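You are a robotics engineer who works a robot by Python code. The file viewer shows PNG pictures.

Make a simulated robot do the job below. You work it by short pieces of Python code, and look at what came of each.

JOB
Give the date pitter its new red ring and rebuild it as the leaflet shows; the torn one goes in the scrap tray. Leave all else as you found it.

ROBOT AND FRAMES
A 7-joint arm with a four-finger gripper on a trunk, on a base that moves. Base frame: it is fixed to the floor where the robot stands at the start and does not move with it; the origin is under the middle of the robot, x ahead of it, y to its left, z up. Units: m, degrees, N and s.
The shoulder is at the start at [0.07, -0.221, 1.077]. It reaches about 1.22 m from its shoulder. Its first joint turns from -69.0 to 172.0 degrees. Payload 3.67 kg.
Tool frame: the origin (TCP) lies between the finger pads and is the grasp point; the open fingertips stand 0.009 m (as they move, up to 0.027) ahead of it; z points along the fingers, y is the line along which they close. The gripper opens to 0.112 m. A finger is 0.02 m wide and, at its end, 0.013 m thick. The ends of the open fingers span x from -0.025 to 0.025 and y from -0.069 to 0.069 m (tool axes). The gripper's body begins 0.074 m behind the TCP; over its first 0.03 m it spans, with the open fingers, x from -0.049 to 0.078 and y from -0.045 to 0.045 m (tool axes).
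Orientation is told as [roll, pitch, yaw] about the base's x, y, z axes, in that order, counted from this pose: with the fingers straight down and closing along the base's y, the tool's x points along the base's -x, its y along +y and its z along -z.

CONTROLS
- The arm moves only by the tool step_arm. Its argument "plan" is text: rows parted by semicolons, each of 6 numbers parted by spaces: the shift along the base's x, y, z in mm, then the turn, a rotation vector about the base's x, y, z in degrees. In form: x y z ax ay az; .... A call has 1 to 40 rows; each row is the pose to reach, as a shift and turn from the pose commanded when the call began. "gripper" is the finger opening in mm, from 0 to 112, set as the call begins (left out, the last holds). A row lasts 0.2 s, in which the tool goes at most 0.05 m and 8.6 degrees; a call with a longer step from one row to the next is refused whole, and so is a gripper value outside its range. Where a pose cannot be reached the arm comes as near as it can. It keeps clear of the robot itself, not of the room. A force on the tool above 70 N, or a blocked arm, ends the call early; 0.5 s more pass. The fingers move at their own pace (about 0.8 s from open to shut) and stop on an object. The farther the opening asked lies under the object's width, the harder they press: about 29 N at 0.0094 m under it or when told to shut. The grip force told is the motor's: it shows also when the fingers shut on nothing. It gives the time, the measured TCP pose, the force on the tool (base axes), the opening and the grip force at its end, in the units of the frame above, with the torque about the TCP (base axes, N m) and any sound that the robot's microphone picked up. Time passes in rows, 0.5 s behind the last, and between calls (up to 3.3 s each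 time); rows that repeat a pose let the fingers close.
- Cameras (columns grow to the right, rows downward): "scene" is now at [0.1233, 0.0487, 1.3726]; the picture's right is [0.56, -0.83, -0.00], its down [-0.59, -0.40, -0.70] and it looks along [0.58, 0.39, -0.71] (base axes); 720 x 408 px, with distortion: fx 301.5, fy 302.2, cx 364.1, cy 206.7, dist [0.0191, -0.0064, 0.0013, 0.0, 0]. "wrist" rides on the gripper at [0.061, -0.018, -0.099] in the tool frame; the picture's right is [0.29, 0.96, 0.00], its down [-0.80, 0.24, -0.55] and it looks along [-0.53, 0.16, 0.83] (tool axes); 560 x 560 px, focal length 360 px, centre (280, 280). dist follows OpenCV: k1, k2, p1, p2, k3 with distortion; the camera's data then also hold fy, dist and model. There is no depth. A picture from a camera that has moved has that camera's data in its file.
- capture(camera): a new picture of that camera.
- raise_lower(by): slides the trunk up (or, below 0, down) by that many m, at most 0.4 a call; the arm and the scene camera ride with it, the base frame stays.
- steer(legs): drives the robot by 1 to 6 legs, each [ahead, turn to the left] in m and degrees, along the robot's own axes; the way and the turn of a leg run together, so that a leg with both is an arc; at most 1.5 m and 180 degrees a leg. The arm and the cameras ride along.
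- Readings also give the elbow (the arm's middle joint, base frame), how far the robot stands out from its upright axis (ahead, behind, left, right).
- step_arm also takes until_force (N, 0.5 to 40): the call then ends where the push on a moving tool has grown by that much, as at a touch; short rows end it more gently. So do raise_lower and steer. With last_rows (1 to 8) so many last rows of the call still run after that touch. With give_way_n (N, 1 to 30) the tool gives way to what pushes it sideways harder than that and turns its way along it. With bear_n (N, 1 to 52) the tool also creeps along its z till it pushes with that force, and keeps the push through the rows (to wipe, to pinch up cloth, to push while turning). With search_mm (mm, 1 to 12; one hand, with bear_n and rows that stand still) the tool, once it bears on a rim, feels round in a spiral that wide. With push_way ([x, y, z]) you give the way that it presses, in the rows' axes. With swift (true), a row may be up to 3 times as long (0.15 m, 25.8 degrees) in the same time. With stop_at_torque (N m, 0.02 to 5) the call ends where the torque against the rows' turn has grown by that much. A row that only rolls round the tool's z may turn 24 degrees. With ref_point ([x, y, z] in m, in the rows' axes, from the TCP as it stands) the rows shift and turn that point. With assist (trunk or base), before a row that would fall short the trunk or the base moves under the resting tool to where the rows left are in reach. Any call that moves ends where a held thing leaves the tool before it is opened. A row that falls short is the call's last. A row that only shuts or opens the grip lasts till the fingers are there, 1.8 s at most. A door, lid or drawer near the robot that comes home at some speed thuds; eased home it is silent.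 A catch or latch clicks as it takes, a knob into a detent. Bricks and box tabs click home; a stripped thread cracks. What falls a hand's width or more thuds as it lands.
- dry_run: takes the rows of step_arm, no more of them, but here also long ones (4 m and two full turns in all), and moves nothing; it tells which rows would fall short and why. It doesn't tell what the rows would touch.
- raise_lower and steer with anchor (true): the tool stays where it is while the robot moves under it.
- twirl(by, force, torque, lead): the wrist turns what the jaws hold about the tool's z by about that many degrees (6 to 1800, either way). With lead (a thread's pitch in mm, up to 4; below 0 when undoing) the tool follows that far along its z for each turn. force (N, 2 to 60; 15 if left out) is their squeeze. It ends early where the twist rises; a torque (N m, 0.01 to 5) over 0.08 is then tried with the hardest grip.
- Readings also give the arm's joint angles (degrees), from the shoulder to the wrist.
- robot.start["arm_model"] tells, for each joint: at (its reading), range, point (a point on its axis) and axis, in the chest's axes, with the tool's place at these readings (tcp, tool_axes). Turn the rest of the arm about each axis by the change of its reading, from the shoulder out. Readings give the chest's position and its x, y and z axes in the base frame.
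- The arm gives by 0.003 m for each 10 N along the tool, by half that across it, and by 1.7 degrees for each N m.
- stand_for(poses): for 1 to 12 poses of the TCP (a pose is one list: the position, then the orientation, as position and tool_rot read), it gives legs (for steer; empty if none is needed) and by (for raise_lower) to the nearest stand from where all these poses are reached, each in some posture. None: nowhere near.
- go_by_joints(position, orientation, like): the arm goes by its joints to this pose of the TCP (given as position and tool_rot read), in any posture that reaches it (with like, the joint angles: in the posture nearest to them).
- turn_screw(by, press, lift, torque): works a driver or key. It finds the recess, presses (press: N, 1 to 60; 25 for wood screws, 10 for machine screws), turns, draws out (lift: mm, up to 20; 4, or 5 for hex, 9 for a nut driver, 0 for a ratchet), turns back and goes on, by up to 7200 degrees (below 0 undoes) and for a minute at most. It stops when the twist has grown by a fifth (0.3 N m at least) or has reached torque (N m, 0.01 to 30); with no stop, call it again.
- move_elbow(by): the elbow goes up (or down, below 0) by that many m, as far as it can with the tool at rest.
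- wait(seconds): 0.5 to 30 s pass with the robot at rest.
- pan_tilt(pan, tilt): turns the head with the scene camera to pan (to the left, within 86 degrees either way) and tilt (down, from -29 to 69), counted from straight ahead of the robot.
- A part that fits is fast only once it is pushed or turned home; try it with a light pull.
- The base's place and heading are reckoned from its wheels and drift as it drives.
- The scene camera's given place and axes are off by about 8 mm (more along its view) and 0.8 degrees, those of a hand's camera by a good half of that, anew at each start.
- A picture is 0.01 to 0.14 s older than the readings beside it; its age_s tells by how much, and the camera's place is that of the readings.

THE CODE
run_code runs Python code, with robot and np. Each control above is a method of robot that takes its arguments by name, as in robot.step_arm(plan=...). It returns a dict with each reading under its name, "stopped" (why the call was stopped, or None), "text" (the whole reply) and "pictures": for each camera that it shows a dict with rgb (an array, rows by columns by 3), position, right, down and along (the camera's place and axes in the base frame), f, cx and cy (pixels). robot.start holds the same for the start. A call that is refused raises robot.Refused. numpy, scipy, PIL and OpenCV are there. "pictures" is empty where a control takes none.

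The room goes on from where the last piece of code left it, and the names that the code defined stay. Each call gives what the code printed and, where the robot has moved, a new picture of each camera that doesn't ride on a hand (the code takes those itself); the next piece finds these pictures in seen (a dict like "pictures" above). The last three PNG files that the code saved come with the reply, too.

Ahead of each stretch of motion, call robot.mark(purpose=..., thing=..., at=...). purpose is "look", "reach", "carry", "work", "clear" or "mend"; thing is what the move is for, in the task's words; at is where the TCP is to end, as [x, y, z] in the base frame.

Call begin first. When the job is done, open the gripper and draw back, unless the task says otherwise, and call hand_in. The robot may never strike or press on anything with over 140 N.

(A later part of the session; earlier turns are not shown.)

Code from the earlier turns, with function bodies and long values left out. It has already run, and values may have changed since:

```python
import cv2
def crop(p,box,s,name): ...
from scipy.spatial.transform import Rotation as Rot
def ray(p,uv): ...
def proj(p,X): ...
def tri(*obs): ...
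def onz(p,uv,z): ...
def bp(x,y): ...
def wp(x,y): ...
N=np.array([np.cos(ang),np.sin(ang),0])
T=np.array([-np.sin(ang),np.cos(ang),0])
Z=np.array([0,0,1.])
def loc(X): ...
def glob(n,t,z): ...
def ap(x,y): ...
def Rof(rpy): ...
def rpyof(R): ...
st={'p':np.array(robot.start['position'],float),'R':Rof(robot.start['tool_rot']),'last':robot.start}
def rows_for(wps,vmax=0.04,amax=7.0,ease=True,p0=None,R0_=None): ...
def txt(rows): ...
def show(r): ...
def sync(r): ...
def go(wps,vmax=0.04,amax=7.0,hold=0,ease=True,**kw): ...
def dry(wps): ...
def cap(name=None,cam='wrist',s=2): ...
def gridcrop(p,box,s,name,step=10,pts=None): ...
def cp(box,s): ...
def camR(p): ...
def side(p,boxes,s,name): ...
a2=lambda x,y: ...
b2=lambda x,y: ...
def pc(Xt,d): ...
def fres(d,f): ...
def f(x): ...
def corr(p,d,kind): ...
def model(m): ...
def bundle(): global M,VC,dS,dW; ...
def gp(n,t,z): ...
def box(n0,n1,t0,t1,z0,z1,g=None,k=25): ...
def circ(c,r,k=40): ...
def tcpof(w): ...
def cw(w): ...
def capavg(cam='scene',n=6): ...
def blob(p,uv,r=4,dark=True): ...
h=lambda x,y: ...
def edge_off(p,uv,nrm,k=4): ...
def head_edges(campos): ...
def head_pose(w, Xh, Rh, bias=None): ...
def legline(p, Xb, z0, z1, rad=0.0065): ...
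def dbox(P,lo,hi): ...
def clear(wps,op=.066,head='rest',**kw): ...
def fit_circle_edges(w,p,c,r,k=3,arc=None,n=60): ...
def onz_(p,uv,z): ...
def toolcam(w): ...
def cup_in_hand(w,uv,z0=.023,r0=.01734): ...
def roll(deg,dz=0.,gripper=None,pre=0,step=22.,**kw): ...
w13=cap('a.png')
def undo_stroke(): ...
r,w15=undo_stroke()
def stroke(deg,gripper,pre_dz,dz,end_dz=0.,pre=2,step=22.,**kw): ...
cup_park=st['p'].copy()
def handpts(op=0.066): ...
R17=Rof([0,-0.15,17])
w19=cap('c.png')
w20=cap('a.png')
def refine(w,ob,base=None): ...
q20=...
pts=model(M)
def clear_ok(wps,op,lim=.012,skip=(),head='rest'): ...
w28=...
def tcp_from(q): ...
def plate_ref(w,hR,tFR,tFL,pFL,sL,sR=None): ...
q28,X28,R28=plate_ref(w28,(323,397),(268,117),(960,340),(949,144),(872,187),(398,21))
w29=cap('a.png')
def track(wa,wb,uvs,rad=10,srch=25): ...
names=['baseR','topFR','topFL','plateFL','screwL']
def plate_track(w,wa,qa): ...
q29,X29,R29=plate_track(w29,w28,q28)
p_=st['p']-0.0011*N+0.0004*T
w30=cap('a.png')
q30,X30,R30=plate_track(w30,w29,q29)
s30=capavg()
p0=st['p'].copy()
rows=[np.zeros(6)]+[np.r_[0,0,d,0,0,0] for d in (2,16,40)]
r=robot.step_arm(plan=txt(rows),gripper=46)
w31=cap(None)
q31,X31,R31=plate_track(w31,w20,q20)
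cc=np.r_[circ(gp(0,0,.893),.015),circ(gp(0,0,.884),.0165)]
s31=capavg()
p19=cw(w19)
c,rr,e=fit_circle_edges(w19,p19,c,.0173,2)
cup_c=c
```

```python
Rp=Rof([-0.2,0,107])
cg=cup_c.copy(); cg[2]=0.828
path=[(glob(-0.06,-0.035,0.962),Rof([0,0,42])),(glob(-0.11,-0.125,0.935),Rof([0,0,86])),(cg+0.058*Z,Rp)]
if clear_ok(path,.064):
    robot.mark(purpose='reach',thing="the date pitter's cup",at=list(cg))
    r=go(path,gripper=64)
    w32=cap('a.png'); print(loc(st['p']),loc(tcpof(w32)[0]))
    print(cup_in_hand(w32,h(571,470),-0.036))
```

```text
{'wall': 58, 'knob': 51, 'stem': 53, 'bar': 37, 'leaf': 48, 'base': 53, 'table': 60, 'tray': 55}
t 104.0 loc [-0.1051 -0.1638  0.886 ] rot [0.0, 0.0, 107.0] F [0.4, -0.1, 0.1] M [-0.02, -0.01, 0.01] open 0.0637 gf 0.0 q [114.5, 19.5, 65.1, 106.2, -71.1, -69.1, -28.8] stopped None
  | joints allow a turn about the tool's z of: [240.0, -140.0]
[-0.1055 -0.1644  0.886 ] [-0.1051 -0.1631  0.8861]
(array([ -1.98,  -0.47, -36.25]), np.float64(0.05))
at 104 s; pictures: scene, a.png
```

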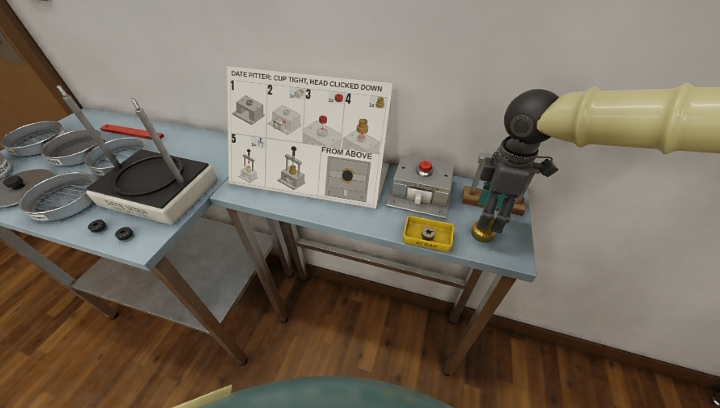

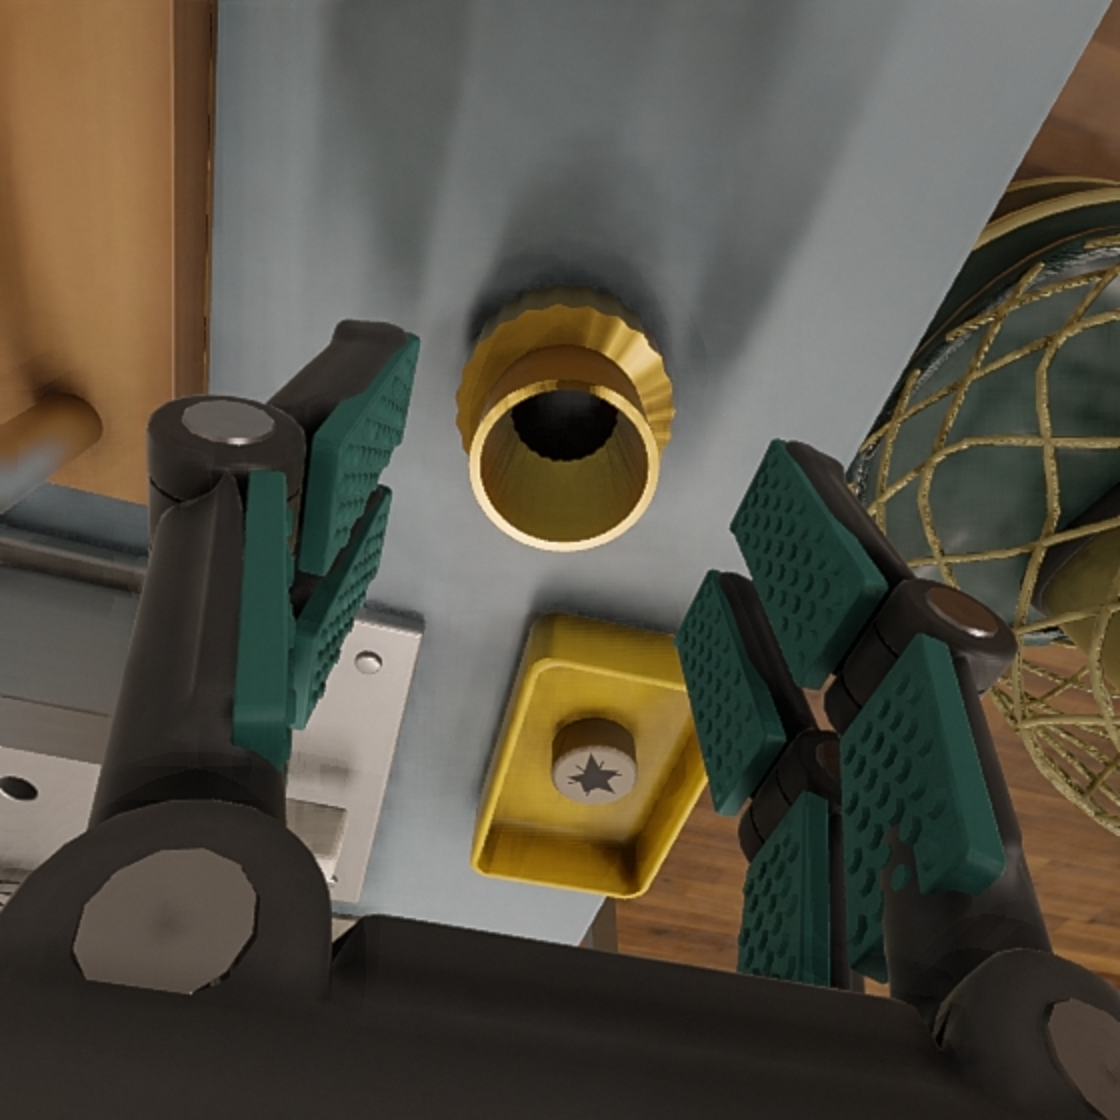

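```python
tgt=st['p']-0.0014*T+0.0002*N; tgt[2]=0.8282
r=go([(tgt,Rp)],vmax=0.02)
w33=cap(None); print(cup_in_hand(w33,h(563,665)))
r=go([(tgt,Rp)],gripper=43,hold=1)
w34=cap('a.png'); print(cup_in_hand(w34,h(563,665)),loc(tcpof(w34)[0]))
```

```text
t 105.4 loc [-0.1052 -0.166   0.8281] rot [-0.2, 0.0, 106.8] F [-0.2, -0.1, 0.3] M [0.02, -0.01, 0.0] open 0.0637 gf 0.0 q [111.4, 18.6, 62.1, 106.1, -74.8, -65.4, -27.6] stopped None
  | joints allow a turn about the tool's z of: [240.0, -140.0]
(array([-3.58, -0.74, 26.38]), np.float64(0.36))
t 106.4 loc [-0.1051 -0.1661  0.8279] rot [-0.3, 0.0, 106.8] F [0.1, 0.4, -0.2] M [-0.01, -0.01, -0.03] open 0.0504 gf 19.0 q [111.4, 18.6, 62.1, 106.1, -74.9, -65.4, -27.6] stopped None
  | mean force: [-0.24, 0.42, 0.35]
  | joints allow a turn about the tool's z of: [240.0, -140.0]
(array([-4.  , -1.43, 26.79]), np.float64(0.38)) [-0.1052 -0.1651  0.8287]
at 106 s; pictures: scene, a.png
```

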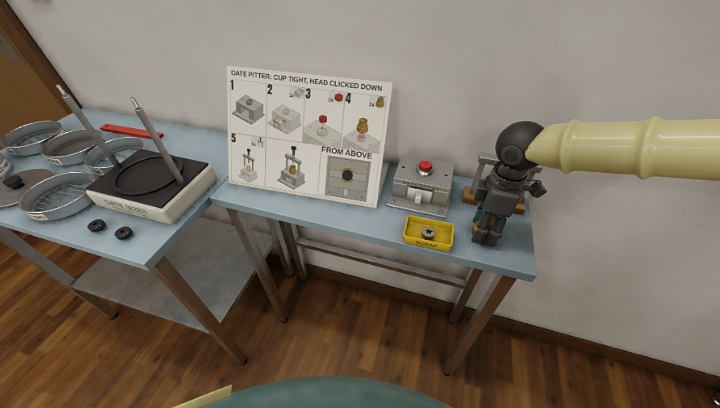

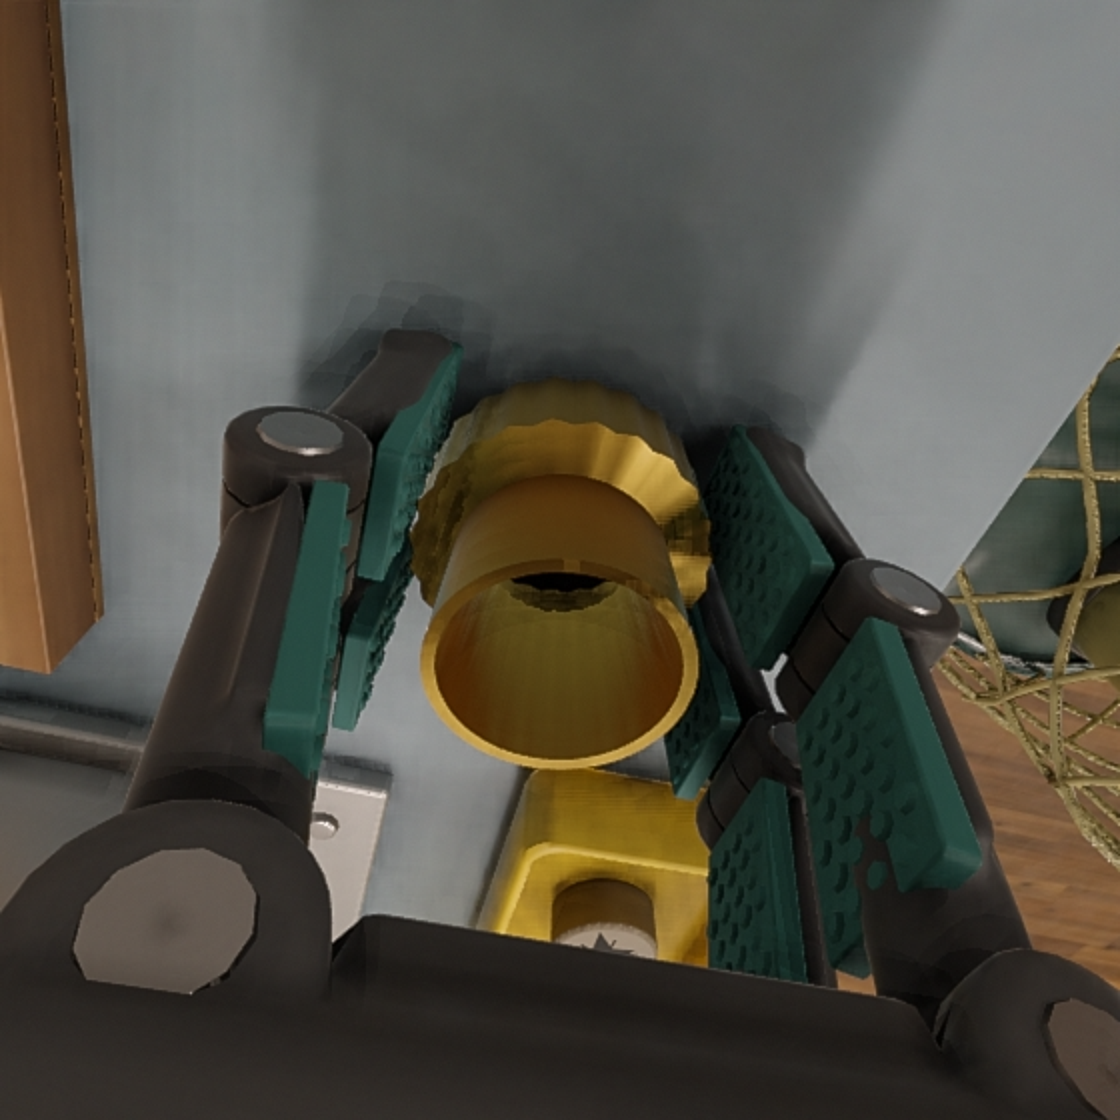

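```python
R116=Rof([-0.1,0,116])
hov=gp(0,0,0.927)-0.0012*T
path=[(st['p']+0.035*Z,Rp),(glob(-0.10,-0.11,0.925),Rof([0,0,105])),(glob(-0.06,-0.03,0.948),Rof([0,0,108])),(glob(-0.008,-0.004,0.945),Rof([0,0,115])),(hov,R116)]
if clear_ok(path,.051,skip=('table',)):
    robot.mark(purpose='carry',thing="the date pitter's cup, onto the neck",at=list(gp(0,0,.911)))
    r=go(path,vmax=0.032)
    w35=cap('a.png'); print(loc(st['p']),loc(tcpof(w35)[0]))
    print(cup_in_hand(w35,h(560,668),.022))
    s35=capavg(); gridcrop(s35,(400,135,450,190),18,'c.png')
```

```text
{'wall': 52, 'knob': 30, 'stem': 46, 'bar': 37, 'leaf': 45, 'base': 31, 'table': 12, 'tray': 41}
t 109.2 loc [0.0014 0.0016 0.9265] rot [-0.1, 0.0, 115.7] F [0.7, 0.7, -0.6] M [-0.03, -0.01, -0.02] open 0.0504 gf 18.9 q [111.0, -0.2, 71.4, 81.1, -65.8, -76.1, -40.8] stopped None
  | joints allow a turn about the tool's z of: [220.0, -130.0]
[-2.00e-04 -1.20e-03  9.27e-01] [1.900e-03 8.000e-04 9.271e-01]
(array([ 0.65, -0.38, 22.74]), np.float64(0.07))
at 109 s; pictures: scene, a.png, c.png
```

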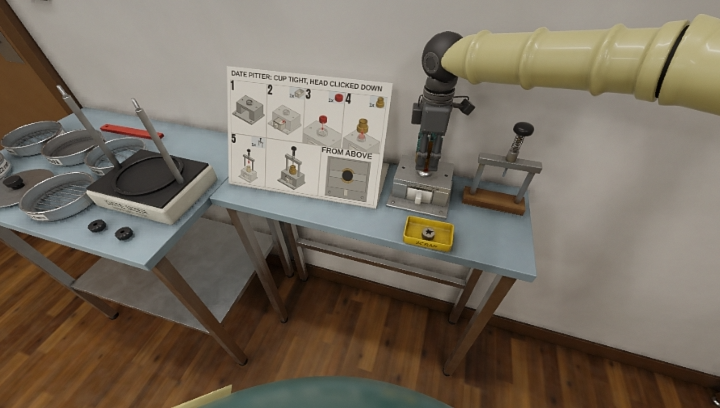

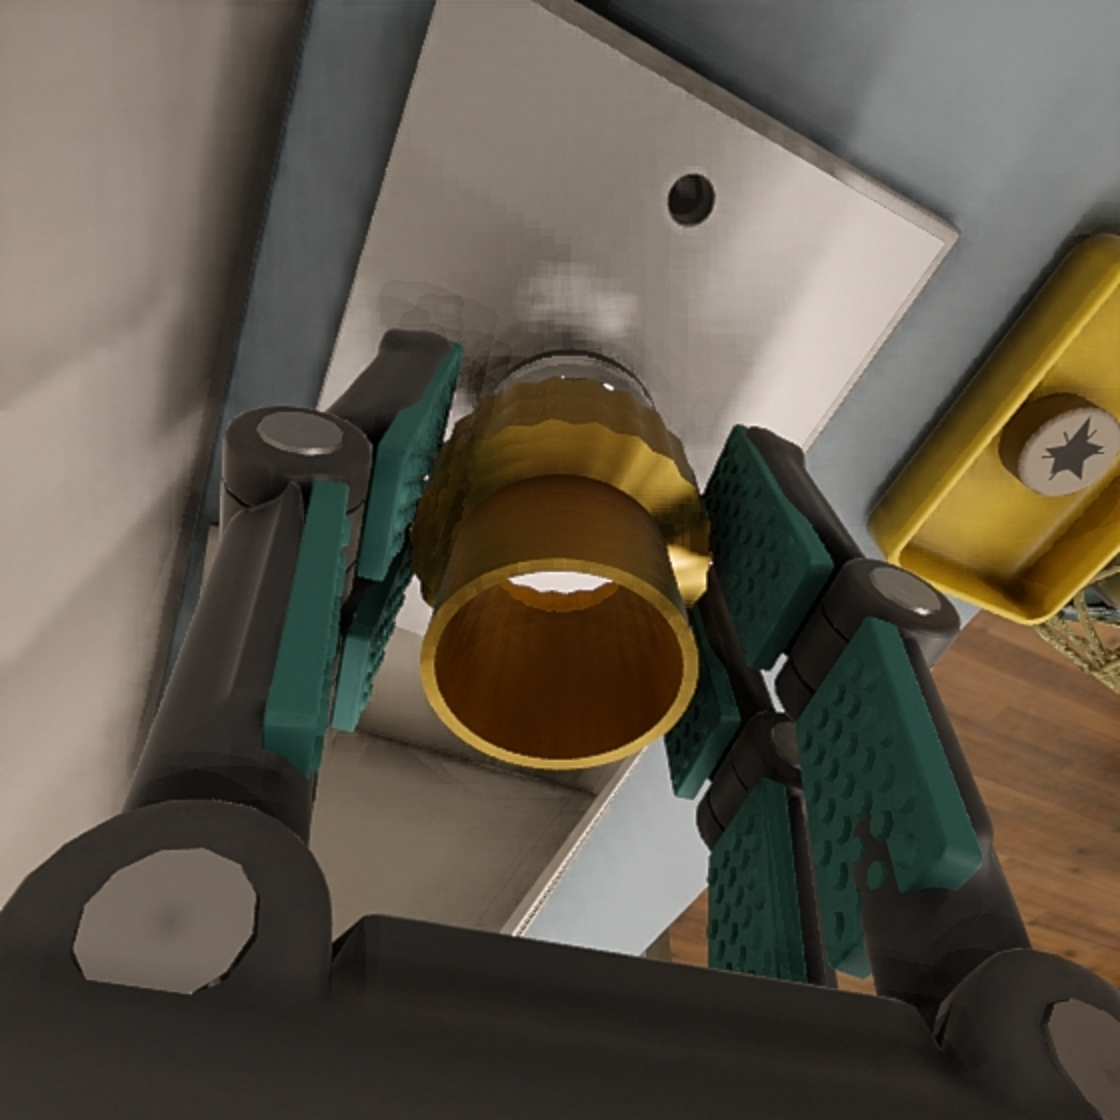

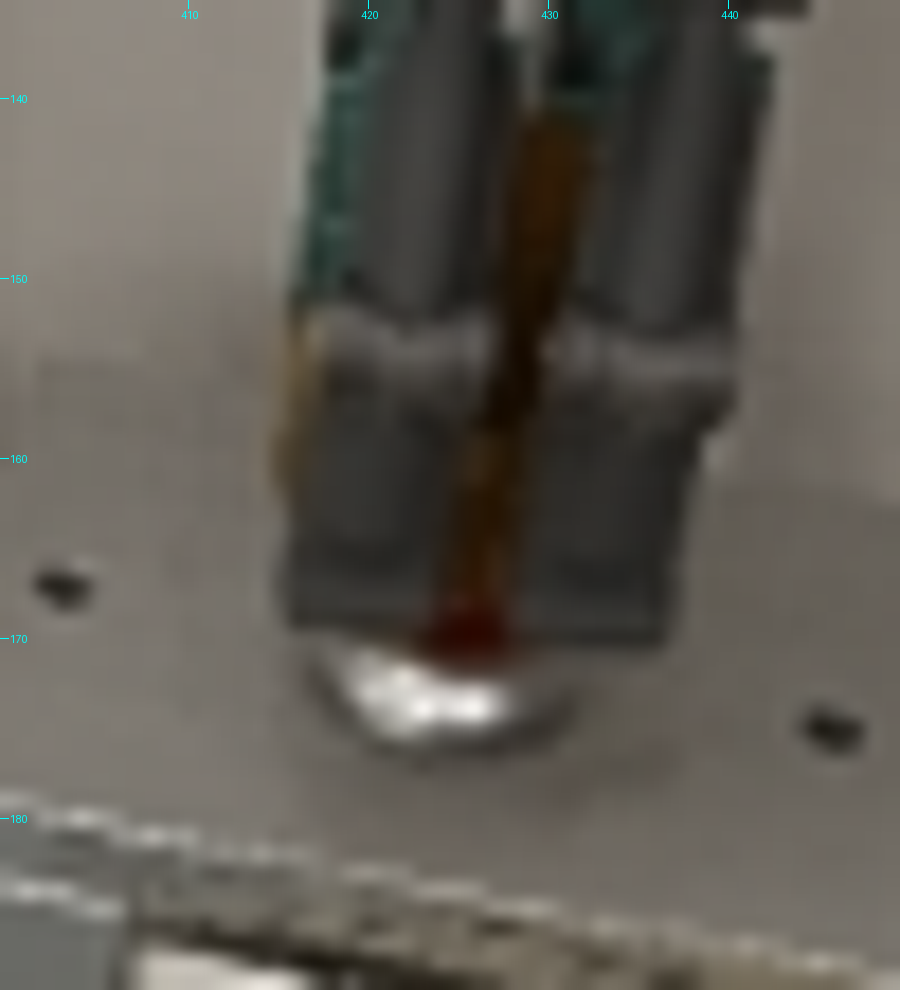

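```python
def hole_ref(w,uv,corner):
    p=cw(w); c,rr,e=fit_circle_edges(w,p,onz_(p,h(*uv),M['zt']),.0045,2.5); c,rr,e=fit_circle_edges(w,p,c,rr,1.5)
    ob=[('baseR',proj(p,c),.3),('topFR',h(*corner),.8)]
    q=refine(w,ob); X,R=tcp_from(q); return q,X,R
def cup_world(w,X,R,uv,z0=.023):
    c,e=cup_in_hand(w,h(*uv),z0); return X+R@(np.diag([-1,1,-1])@c/1000)
for w,uv,co,cu in [(w13,(707,219),(996,270),(561,665)),(w15,(703,215),(988,266),(561,655)),(w35,(692,199),(945,243),(560,668))]:
    q,X,R=hole_ref(w,uv,co); print(loc(X),rpyof(R).round(2),'cup',loc(cup_world(w,X,R,cu)))
```

```text
refine [ 0.2 -0.7  0.7] [-0.02  0.   -0.01] [-0.2 -0.3  0.5  0.7]
[-2.000e-04  0.000e+00  9.045e-01] [ -0.18  -0.16 116.24] cup [-0.000e+00 -1.000e-04  9.278e-01]
refine [-0.6 -1.   0.3] [-0.03  0.01  0.03] [ 0.   0.1  0.2 -0.5]
[-2.000e-04  1.000e-04  9.076e-01] [-3.1000e-01 -9.0000e-02  1.1594e+02] cup [ 0.0023 -0.0045  0.9334]
refine [-0.8  0.1 -0.1] [-0.    0.02  0.01] [ 0.1  0.2 -0.2 -0.4]
[1.00e-03 9.00e-04 9.27e-01] [2.0000e-02 1.2000e-01 1.1571e+02] cup [0.0012 0.0016 0.9497]
at 109 s; pictures: none, as the robot has not moved
```

```python
p_=st['p']-0.0012*N-0.0017*T
r=go([(p_-0.004*Z,R116),(p_-0.020*Z,R116)],vmax=0.003,until_force=4,ease=False)
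w36=cap('a.png')
print(cup_in_hand(w36,h(560,668),.022))
p=cw(w36); q,X,R=hole_ref(w36,(proj(p,pts['baseR'])+.5)*2-.5,(proj(p,pts['topFR'])+.5)*2-.5); print(loc(X),rpyof(R).round(2),'cup',loc(cup_world(w36,X,R,(560,668),.022)))
```

```text
t 111.1 loc [ 5.000e-04 -7.000e-04  9.112e-01] rot [-0.2, -0.1, 115.7] F [2.2, 1.5, -2.0] M [0.05, -0.04, -0.04] open 0.0504 gf 19.1 q [110.6, -0.1, 70.4, 81.8, -66.2, -74.8, -40.6] stopped stopped in row 7: the force on the tool changed by as much as was asked; the commanded pose now lies on the row's line, as far along as the tool got
  | joints allow a turn about the tool's z of: [220.0, -130.0]
  | stopped in row 7: the force on the tool changed by as much as was asked; the commanded pose now lies on the row's line, as far along as the tool got
(array([ 1.24, -0.29, 22.4 ]), np.float64(0.13))
refine [-0.3 -0.3 -0.6] [-0.01 -0.   -0.04] [ 0.3 -0.4 -0.6  1. ]
[-2.000e-04 -1.100e-03  9.107e-01] [ -0.18   0.12 115.6 ] cup [-2.000e-04  2.000e-04  9.331e-01]
at 111 s; pictures: scene, a.png
```

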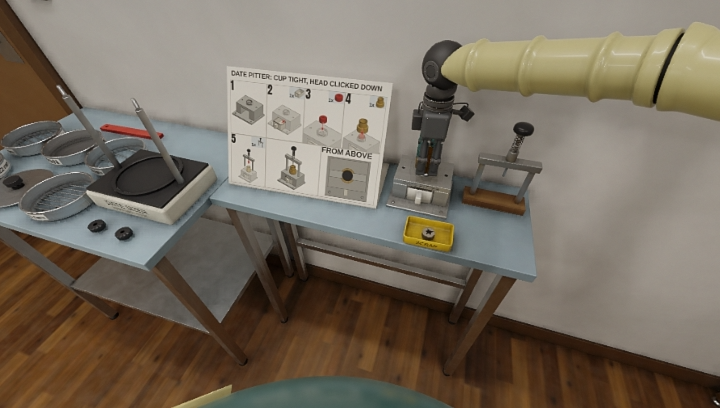

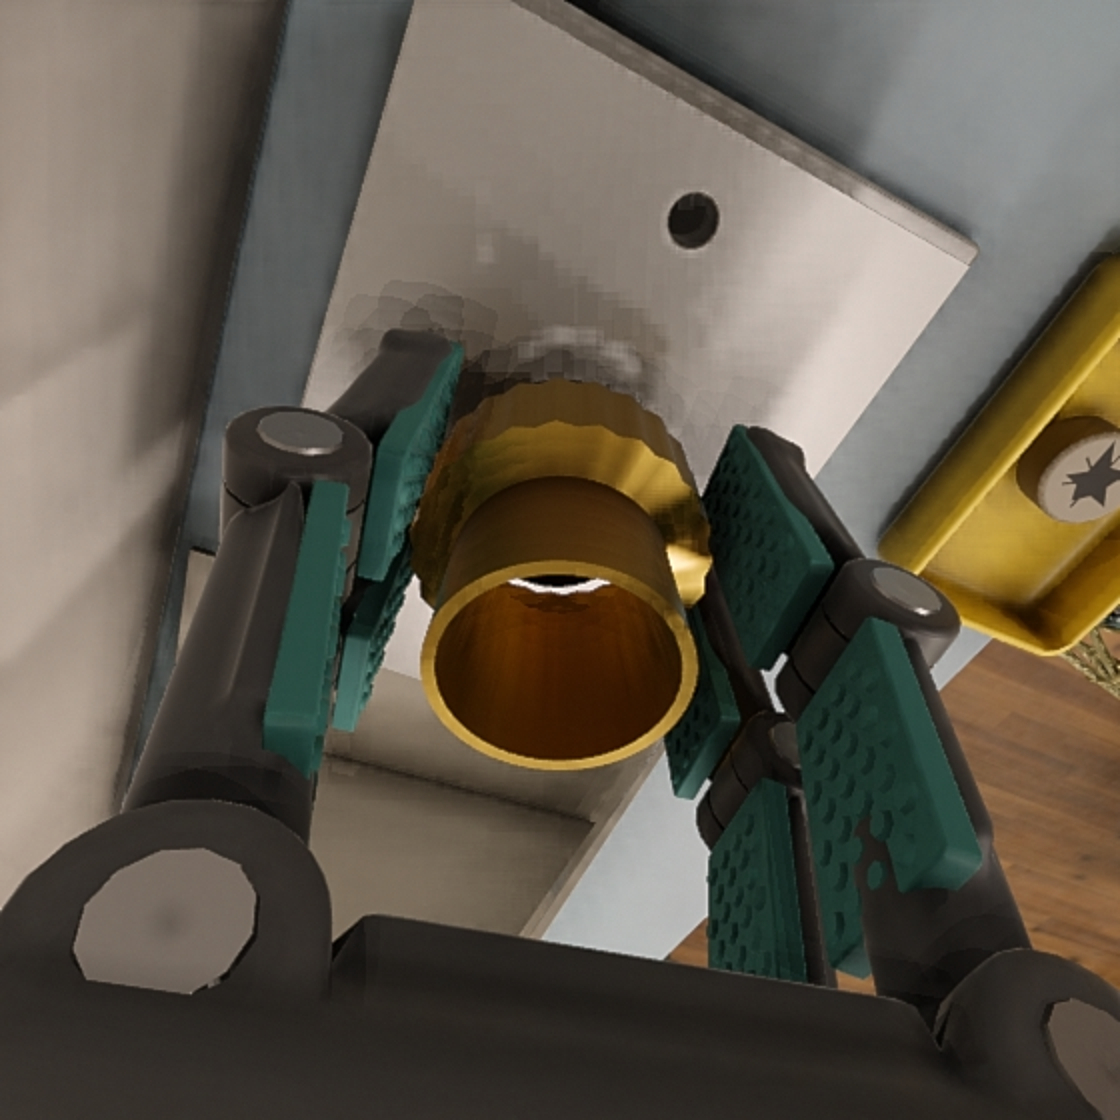

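```python
def stroke(deg,gripper,pre_dz,dz,end_dz=0.,pre=2,step=22.,lat=np.zeros(3),**kw):
    n=int(np.ceil(abs(deg)/step+0.9)); w=np.ones(n); w[0]=.6; w[-1]=.5; s=np.cumsum(w)/w.sum()
    rows=[np.r_[0,0,pre_dz*1000*(i+1)/pre,0,0,0] for i in range(pre)]+[np.r_[(lat*u+(pre_dz+dz*u)*Z)*1000,0,0,deg*u] for u in s]
    if end_dz: rows.append(rows[-1]+np.r_[0,0,end_dz*1000,0,0,0])
    if gripper is not None: kw['gripper']=gripper
    r=robot.step_arm(plan=txt(rows),**kw); st['last']=r
    if r['stopped']: sync(r)
    else: st['p']=st['p']+lat+(pre_dz+dz+end_dz)*Z; st['R']=Rot.from_rotvec([0,0,deg],degrees=True).as_matrix()@st['R']
    show(r); return r
def cupfit(w):
    best=None
    for uv in [(561,665),(560,668),(561,660),(562,672),(561,655)]:
        for z0 in (.021,.022,.023,.024,.025):
            c,e=cup_in_hand(w,h(*uv),z0)
            if best is None or e<best[1]: best=(c,e)
    return best
robot.mark(purpose='work',thing="the date pitter's cup (screw tight)",at=list(gp(0,0,.902)))
r=stroke(-150,None,-0.0012,-0.00125,pre=1,step=18,lat=-0.0002*N+0.0018*T,stop_at_torque=0.4)
done=150
w37=cap('a.png'); print(cupfit(w37),loc(tcpof(w37)[0]))
```

```text
t 113.8 loc [1.000e-03 9.000e-04 9.096e-01] rot [0.0, 0.0, -34.5] F [0.3, 4.9, -0.5] M [0.05, 0.03, 0.07] open 0.0504 gf 18.8 q [125.3, -8.8, 50.2, 81.7, -41.2, -59.9, 97.8] stopped None
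  | joints allow a turn about the tool's z of: [70.0, -280.0]
(array([ 0.63, -0.15, 22.74]), np.float64(0.08)) [-5.000e-04  7.000e-04  9.114e-01]
at 114 s; pictures: scene, a.png
```

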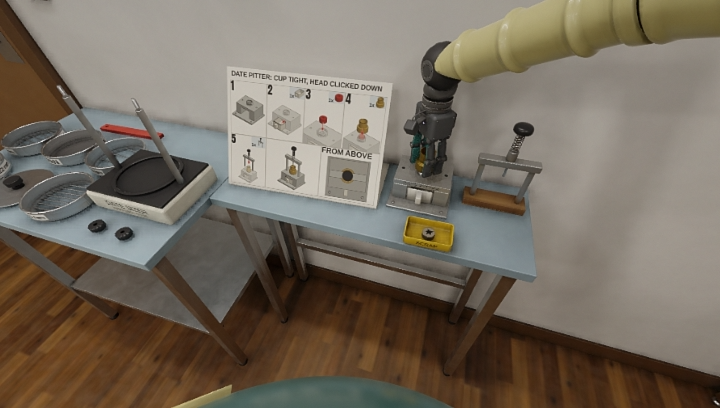

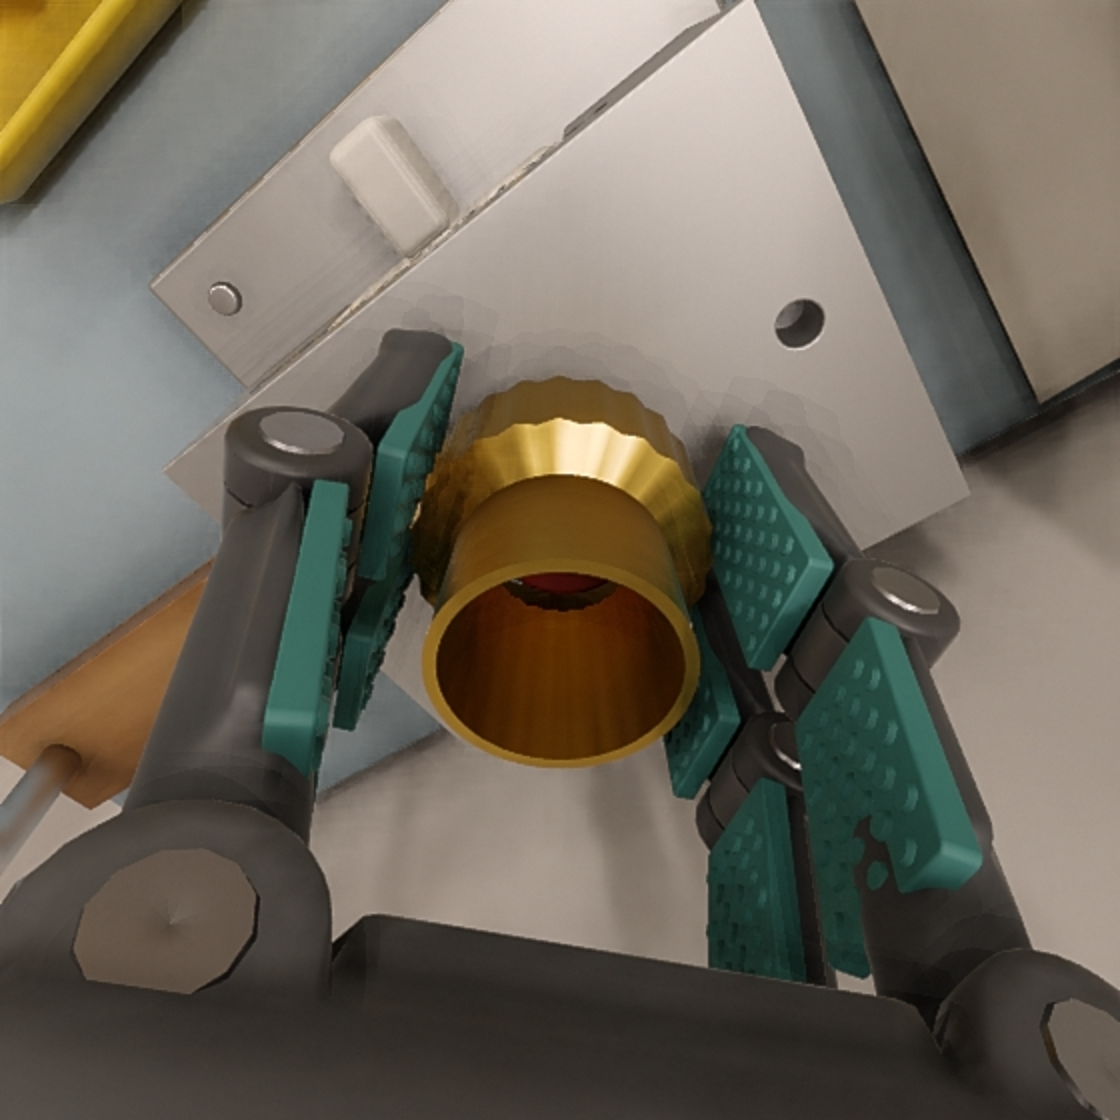

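```python
def cup_height(w):
    p=cw(w); q,X,R=hole_ref(w,(proj(p,pts['baseR'])+.5)*2-.5,(proj(p,pts['topFR'])+.5)*2-.5); c,e=cupfit(w)
    print('  tcp',loc(X),'in hand',c,e,'cup',loc(X+R@(np.diag([-1,1,-1])@c/1000))); return c
r=stroke(150,62,0,-0.0008,pre=1,lat=-0.0004*T)
w38=cap('a.png'); c=cup_height(w38)
```

```text
t 116.7 loc [-0.0026 -0.0012  0.9089] rot [0.0, 0.2, 116.1] F [-1.2, -0.7, 0.2] M [-0.07, -0.03, -0.01] open 0.0614 gf 0.2 q [110.6, -0.3, 70.2, 81.9, -66.1, -74.8, -40.8] stopped None
  | joints allow a turn about the tool's z of: [220.0, -130.0]
refine [-0.4 -0.2 -0.5] [-0.   -0.   -0.02] [ 0.3 -0.2 -0.6  0.4]
  tcp [-2.400e-03 -1.000e-04  9.095e-01] in hand [-0.49 -2.32 23.48] 0.04 cup [-0.00e+00 -1.00e-04  9.33e-01]
at 117 s; pictures: scene, a.png
```

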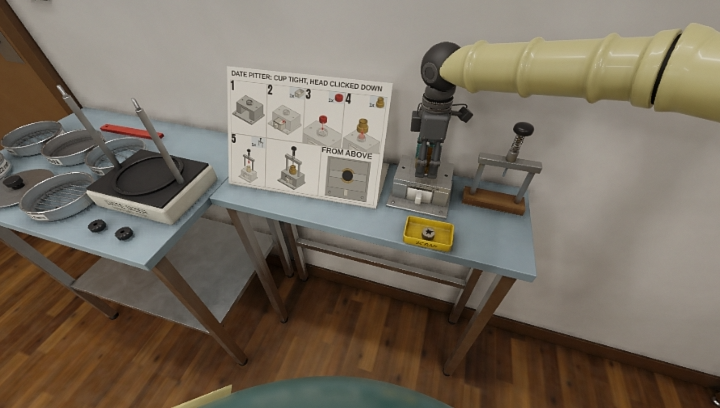

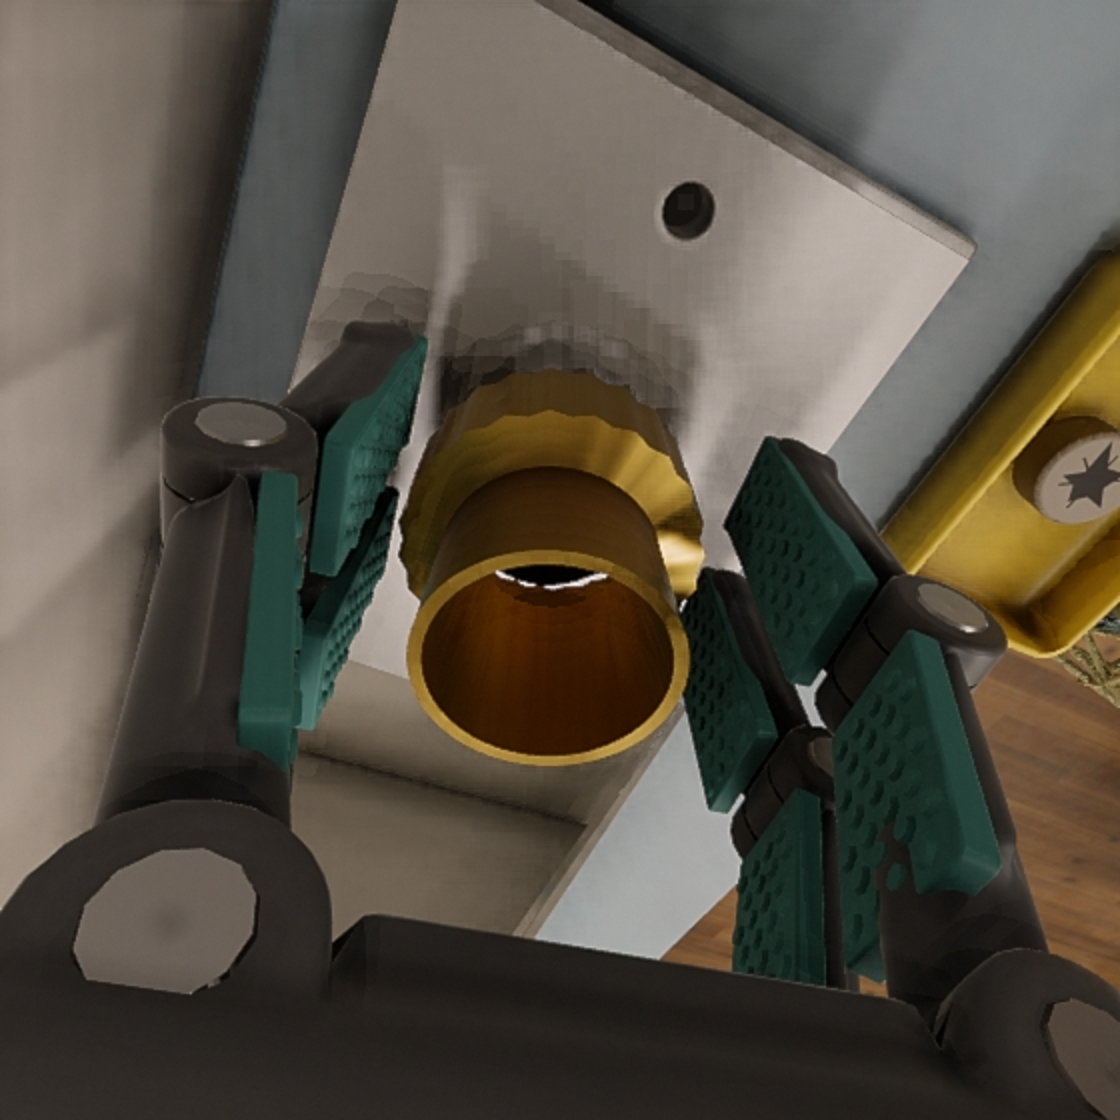

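```python
def stroke(deg,gripper,pre_dz,dz,end_dz=0.,pre=2,step=22.,lat=np.zeros(3),plat=np.zeros(3),**kw):
    n=int(np.ceil(abs(deg)/step+0.9)); w=np.ones(n); w[0]=.6; w[-1]=.5; s=np.cumsum(w)/w.sum()
    rows=[np.r_[(plat+pre_dz*(i+1)/pre*Z)*1000,0,0,0] for i in range(pre)]+[np.r_[(plat+lat*u+(pre_dz+dz*u)*Z)*1000,0,0,deg*u] for u in s]
    if gripper is not None: kw['gripper']=gripper
    r=robot.step_arm(plan=txt(rows),**kw); st['last']=r
    if r['stopped']: sync(r)
    else: st['p']=st['p']+plat+lat+(pre_dz+dz)*Z; st['R']=Rot.from_rotvec([0,0,deg],degrees=True).as_matrix()@st['R']
    show(r); return r
def tight_stroke(c):
    off=st['R']@(np.diag([-1,1,-1])@np.array([c[0]+.2,c[1]+.3,0])/1000); off[2]=0
    r=stroke(-150,43,0.0002,-0.00125,plat=0.7*off,stop_at_torque=0.4)
    return r
def back_stroke(c):
    r=stroke(150,62,0,-0.0002+np.clip((c[2]-24)/1000,-.001,.001)*0.7,pre=1)
    w=cap('a.png'); return cup_height(w)
r=tight_stroke(c); done+=150
if not r['stopped']:
    c=back_stroke(c)
```

```text
t 119.2 loc [ 6.000e-04 -4.000e-04  9.072e-01] rot [-0.1, 0.0, -34.2] F [-1.0, 1.0, 0.8] M [0.03, 0.0, 0.0] open 0.0503 gf 16.6 q [125.0, -8.8, 50.3, 81.5, -41.4, -60.1, 97.7] stopped None
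  | joints allow a turn about the tool's z of: [70.0, -280.0]
t 121.7 loc [ 0.0015 -0.0016  0.907 ] rot [0.0, 0.0, 116.3] F [0.0, 0.7, 0.5] M [0.01, 0.0, 0.0] open 0.0618 gf 0.0 q [110.1, -0.3, 70.4, 81.5, -66.4, -74.8, -41.2] stopped None
  | joints allow a turn about the tool's z of: [230.0, -130.0]
refine [-0.7 -0.8 -1.3] [-0.02 -0.   -0.09] [ 0.6 -0.9 -1.5  2.2]
  tcp [ 2.00e-04 -8.00e-04  9.07e-01] in hand [ 1.03  0.3  23.49] 0.04 cup [-3.000e-04  2.000e-04  9.305e-01]
at 122 s; pictures: scene, a.png
```

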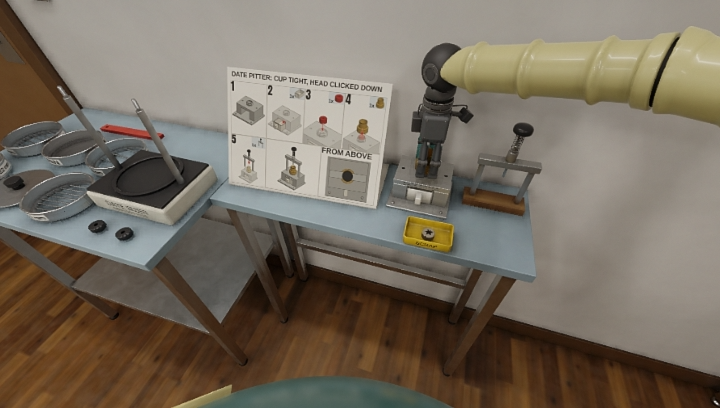

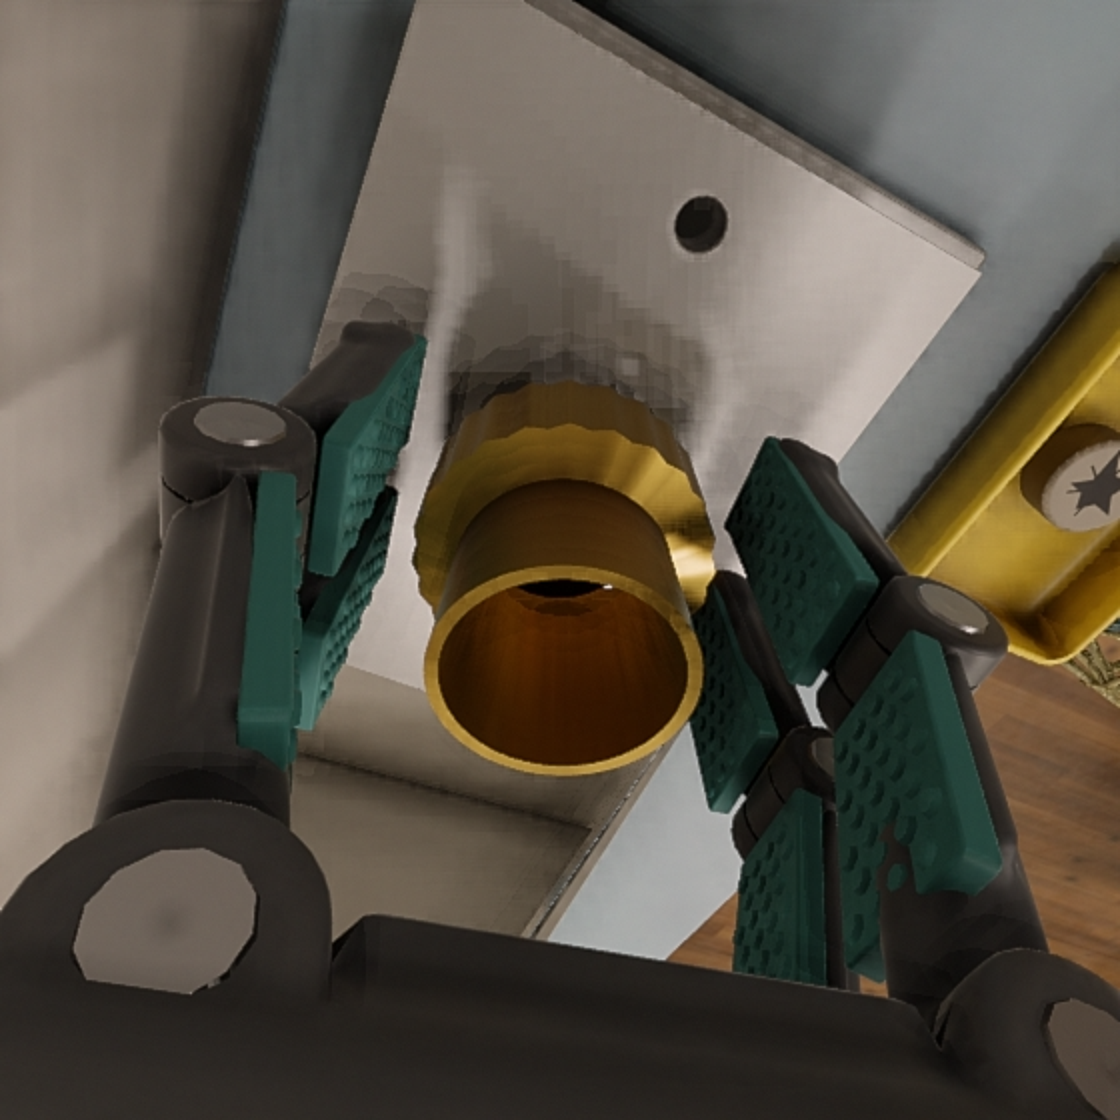

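```python
for i in range(4):
    r=tight_stroke(c)
    if r['stopped'] or abs(r['moment'][2])>0.2: break
    done+=150
    c=back_stroke(c)
print(done)
```

```text
t 124.1 loc [ 1.000e-04 -1.300e-03  9.063e-01] rot [0.0, 0.2, -34.2] F [-1.4, 1.1, 0.2] M [-0.01, -0.04, -0.01] open 0.0504 gf 16.7 q [124.5, -8.4, 50.8, 81.6, -42.3, -60.1, 98.1] stopped None
  | joints allow a turn about the tool's z of: [80.0, -280.0]
t 126.5 loc [ 8.000e-04 -5.000e-04  9.048e-01] rot [0.1, 0.2, 116.3] F [-0.8, -0.5, 0.8] M [0.03, -0.01, -0.02] open 0.0618 gf 0.2 q [109.8, -0.4, 70.6, 81.5, -66.7, -75.0, -40.9] stopped None
  | joints allow a turn about the tool's z of: [230.0, -130.0]
refine [ 0.  -0.6 -0.4] [-0.01 -0.   -0.08] [ 0.3 -0.8 -0.6  2.1]
  tcp [-4.000e-04  1.100e-03  9.043e-01] in hand [-1.11 -0.03 24.87] 0.05 cup [-2.000e-04  1.000e-04  9.291e-01]
t 129.2 loc [8.000e-04 2.000e-04 9.032e-01] rot [0.2, 0.2, -34.0] F [1.8, 5.0, 0.0] M [0.13, 0.02, 0.04] open 0.0501 gf 19.7 q [124.5, -8.4, 50.7, 81.8, -42.5, -59.8, 98.0] stopped None
  | joints allow a turn about the tool's z of: [80.0, -280.0]
t 132.0 loc [-5.00e-04 -2.00e-04  9.05e-01] rot [0.1, 0.1, 115.9] F [-0.1, -0.7, 0.0] M [0.0, -0.01, -0.03] open 0.0614 gf 0.1 q [109.9, -0.3, 70.4, 81.6, -66.7, -74.9, -40.7] stopped None
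  | joints allow a turn about the tool's z of: [230.0, -130.0]
refine [ 0.4 -0.7 -0.1] [-0.02 -0.   -0.1 ] [ 0.1 -1.1 -0.4  2.7]
  tcp [-2.000e-04 -2.000e-04  9.051e-01] in hand [ 0.13 -0.15 23.92] 0.04 cup [-0.00e+00  1.00e-04  9.29e-01]
t 134.6 loc [ 1.100e-03 -4.000e-04  9.036e-01] rot [0.1, 0.2, -33.8] F [6.8, 3.5, 1.4] M [0.11, -0.27, 0.02] open 0.0506 gf 21.5 q [124.2, -8.3, 50.9, 81.8, -42.8, -59.8, 98.1] stopped None
  | joints allow a turn about the tool's z of: [80.0, -280.0]
t 137.6 loc [-0.001  -0.0012  0.9034] rot [0.1, 0.0, 116.2] F [1.1, 0.1, 0.3] M [-0.02, -0.03, -0.01] open 0.062 gf 0.1 q [110.1, -0.3, 70.3, 81.6, -66.4, -74.7, -41.0] stopped None
  | joints allow a turn about the tool's z of: [230.0, -130.0]
refine [-0.3 -0.7 -0.8] [-0.02 -0.   -0.08] [ 0.4 -0.8 -1.   2.1]
  tcp [-7.00e-04 -2.00e-04  9.04e-01] in hand [ 0.24 -0.54 23.23] 0.04 cup [-2.000e-04  2.000e-04  9.272e-01]
t 140.2 loc [-4.000e-04 -5.000e-04  9.033e-01] rot [0.0, 0.1, -34.1] F [-0.6, -2.7, 4.6] M [0.07, -0.08, 0.01] open 0.0503 gf 16.8 q [123.7, -8.3, 51.2, 81.5, -43.3, -60.3, 98.4] stopped None
  | joints allow a turn about the tool's z of: [80.0, -280.0]
t 143.1 loc [-0.0016  0.0013  0.9026] rot [0.1, 0.3, 116.0] F [-0.7, 0.6, -0.1] M [-0.03, 0.02, 0.04] open 0.0617 gf 0.0 q [109.4, -0.5, 70.6, 81.5, -67.2, -74.9, -40.4] stopped None
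  | joints allow a turn about the tool's z of: [230.0, -130.0]
refine [-0.4 -0.6 -0.9] [-0.01 -0.   -0.08] [ 0.4 -0.8 -1.   1.9]
  tcp [-3.000e-04  2.200e-03  9.016e-01] in hand [-2.27  0.13 24.54] 0.04 cup [-1.000e-04  1.000e-04  9.262e-01]
900
at 143 s; pictures: scene, a.png
```

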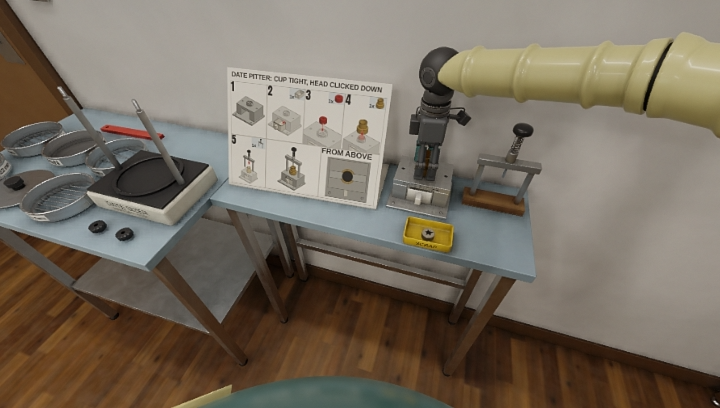

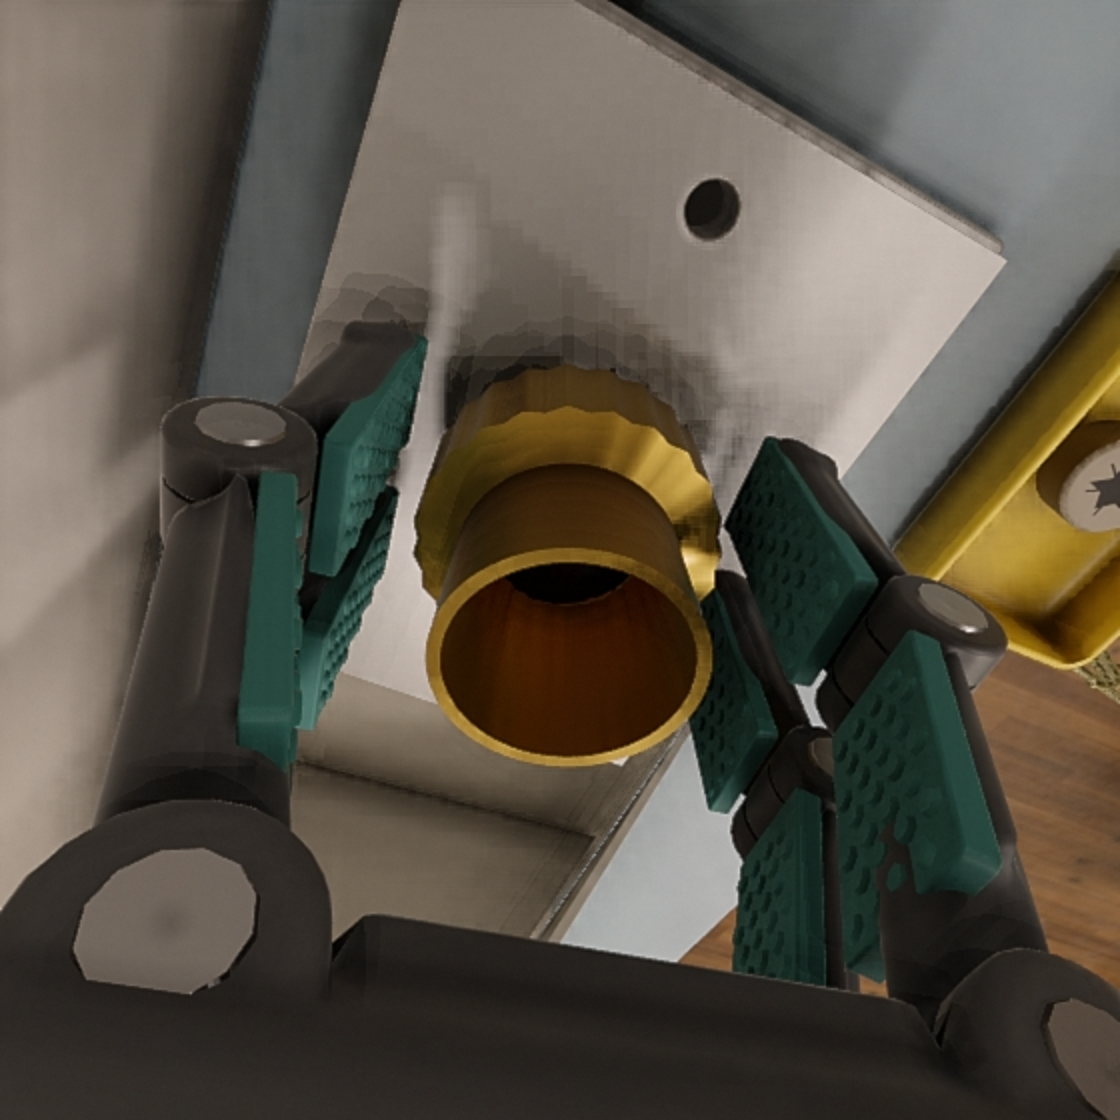

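```python
off=st['R']@(np.diag([-1,1,-1])@np.array([c[0]+.2,c[1]+.3,0])/1000); off[2]=0
r=stroke(-150,43,0.0006,-0.00125,plat=0.6*off,step=14,stop_at_torque=0.35)
w=cap('a.png'); print(cupfit(w),loc(tcpof(w)[0]))
```

```text
t 146.2 loc [9.000e-04 5.000e-04 9.007e-01] rot [0.1, 0.2, -34.0] F [2.7, 2.8, -0.2] M [0.14, 0.03, 0.04] open 0.0499 gf 16.3 q [123.6, -8.2, 51.1, 81.7, -43.6, -60.0, 98.5] stopped None
  | joints allow a turn about the tool's z of: [80.0, -280.0]
(array([-0.78, -0.15, 24.27]), np.float64(0.03)) [-3.000e-04 -3.000e-04  9.016e-01]
at 146 s; pictures: scene, a.png
```

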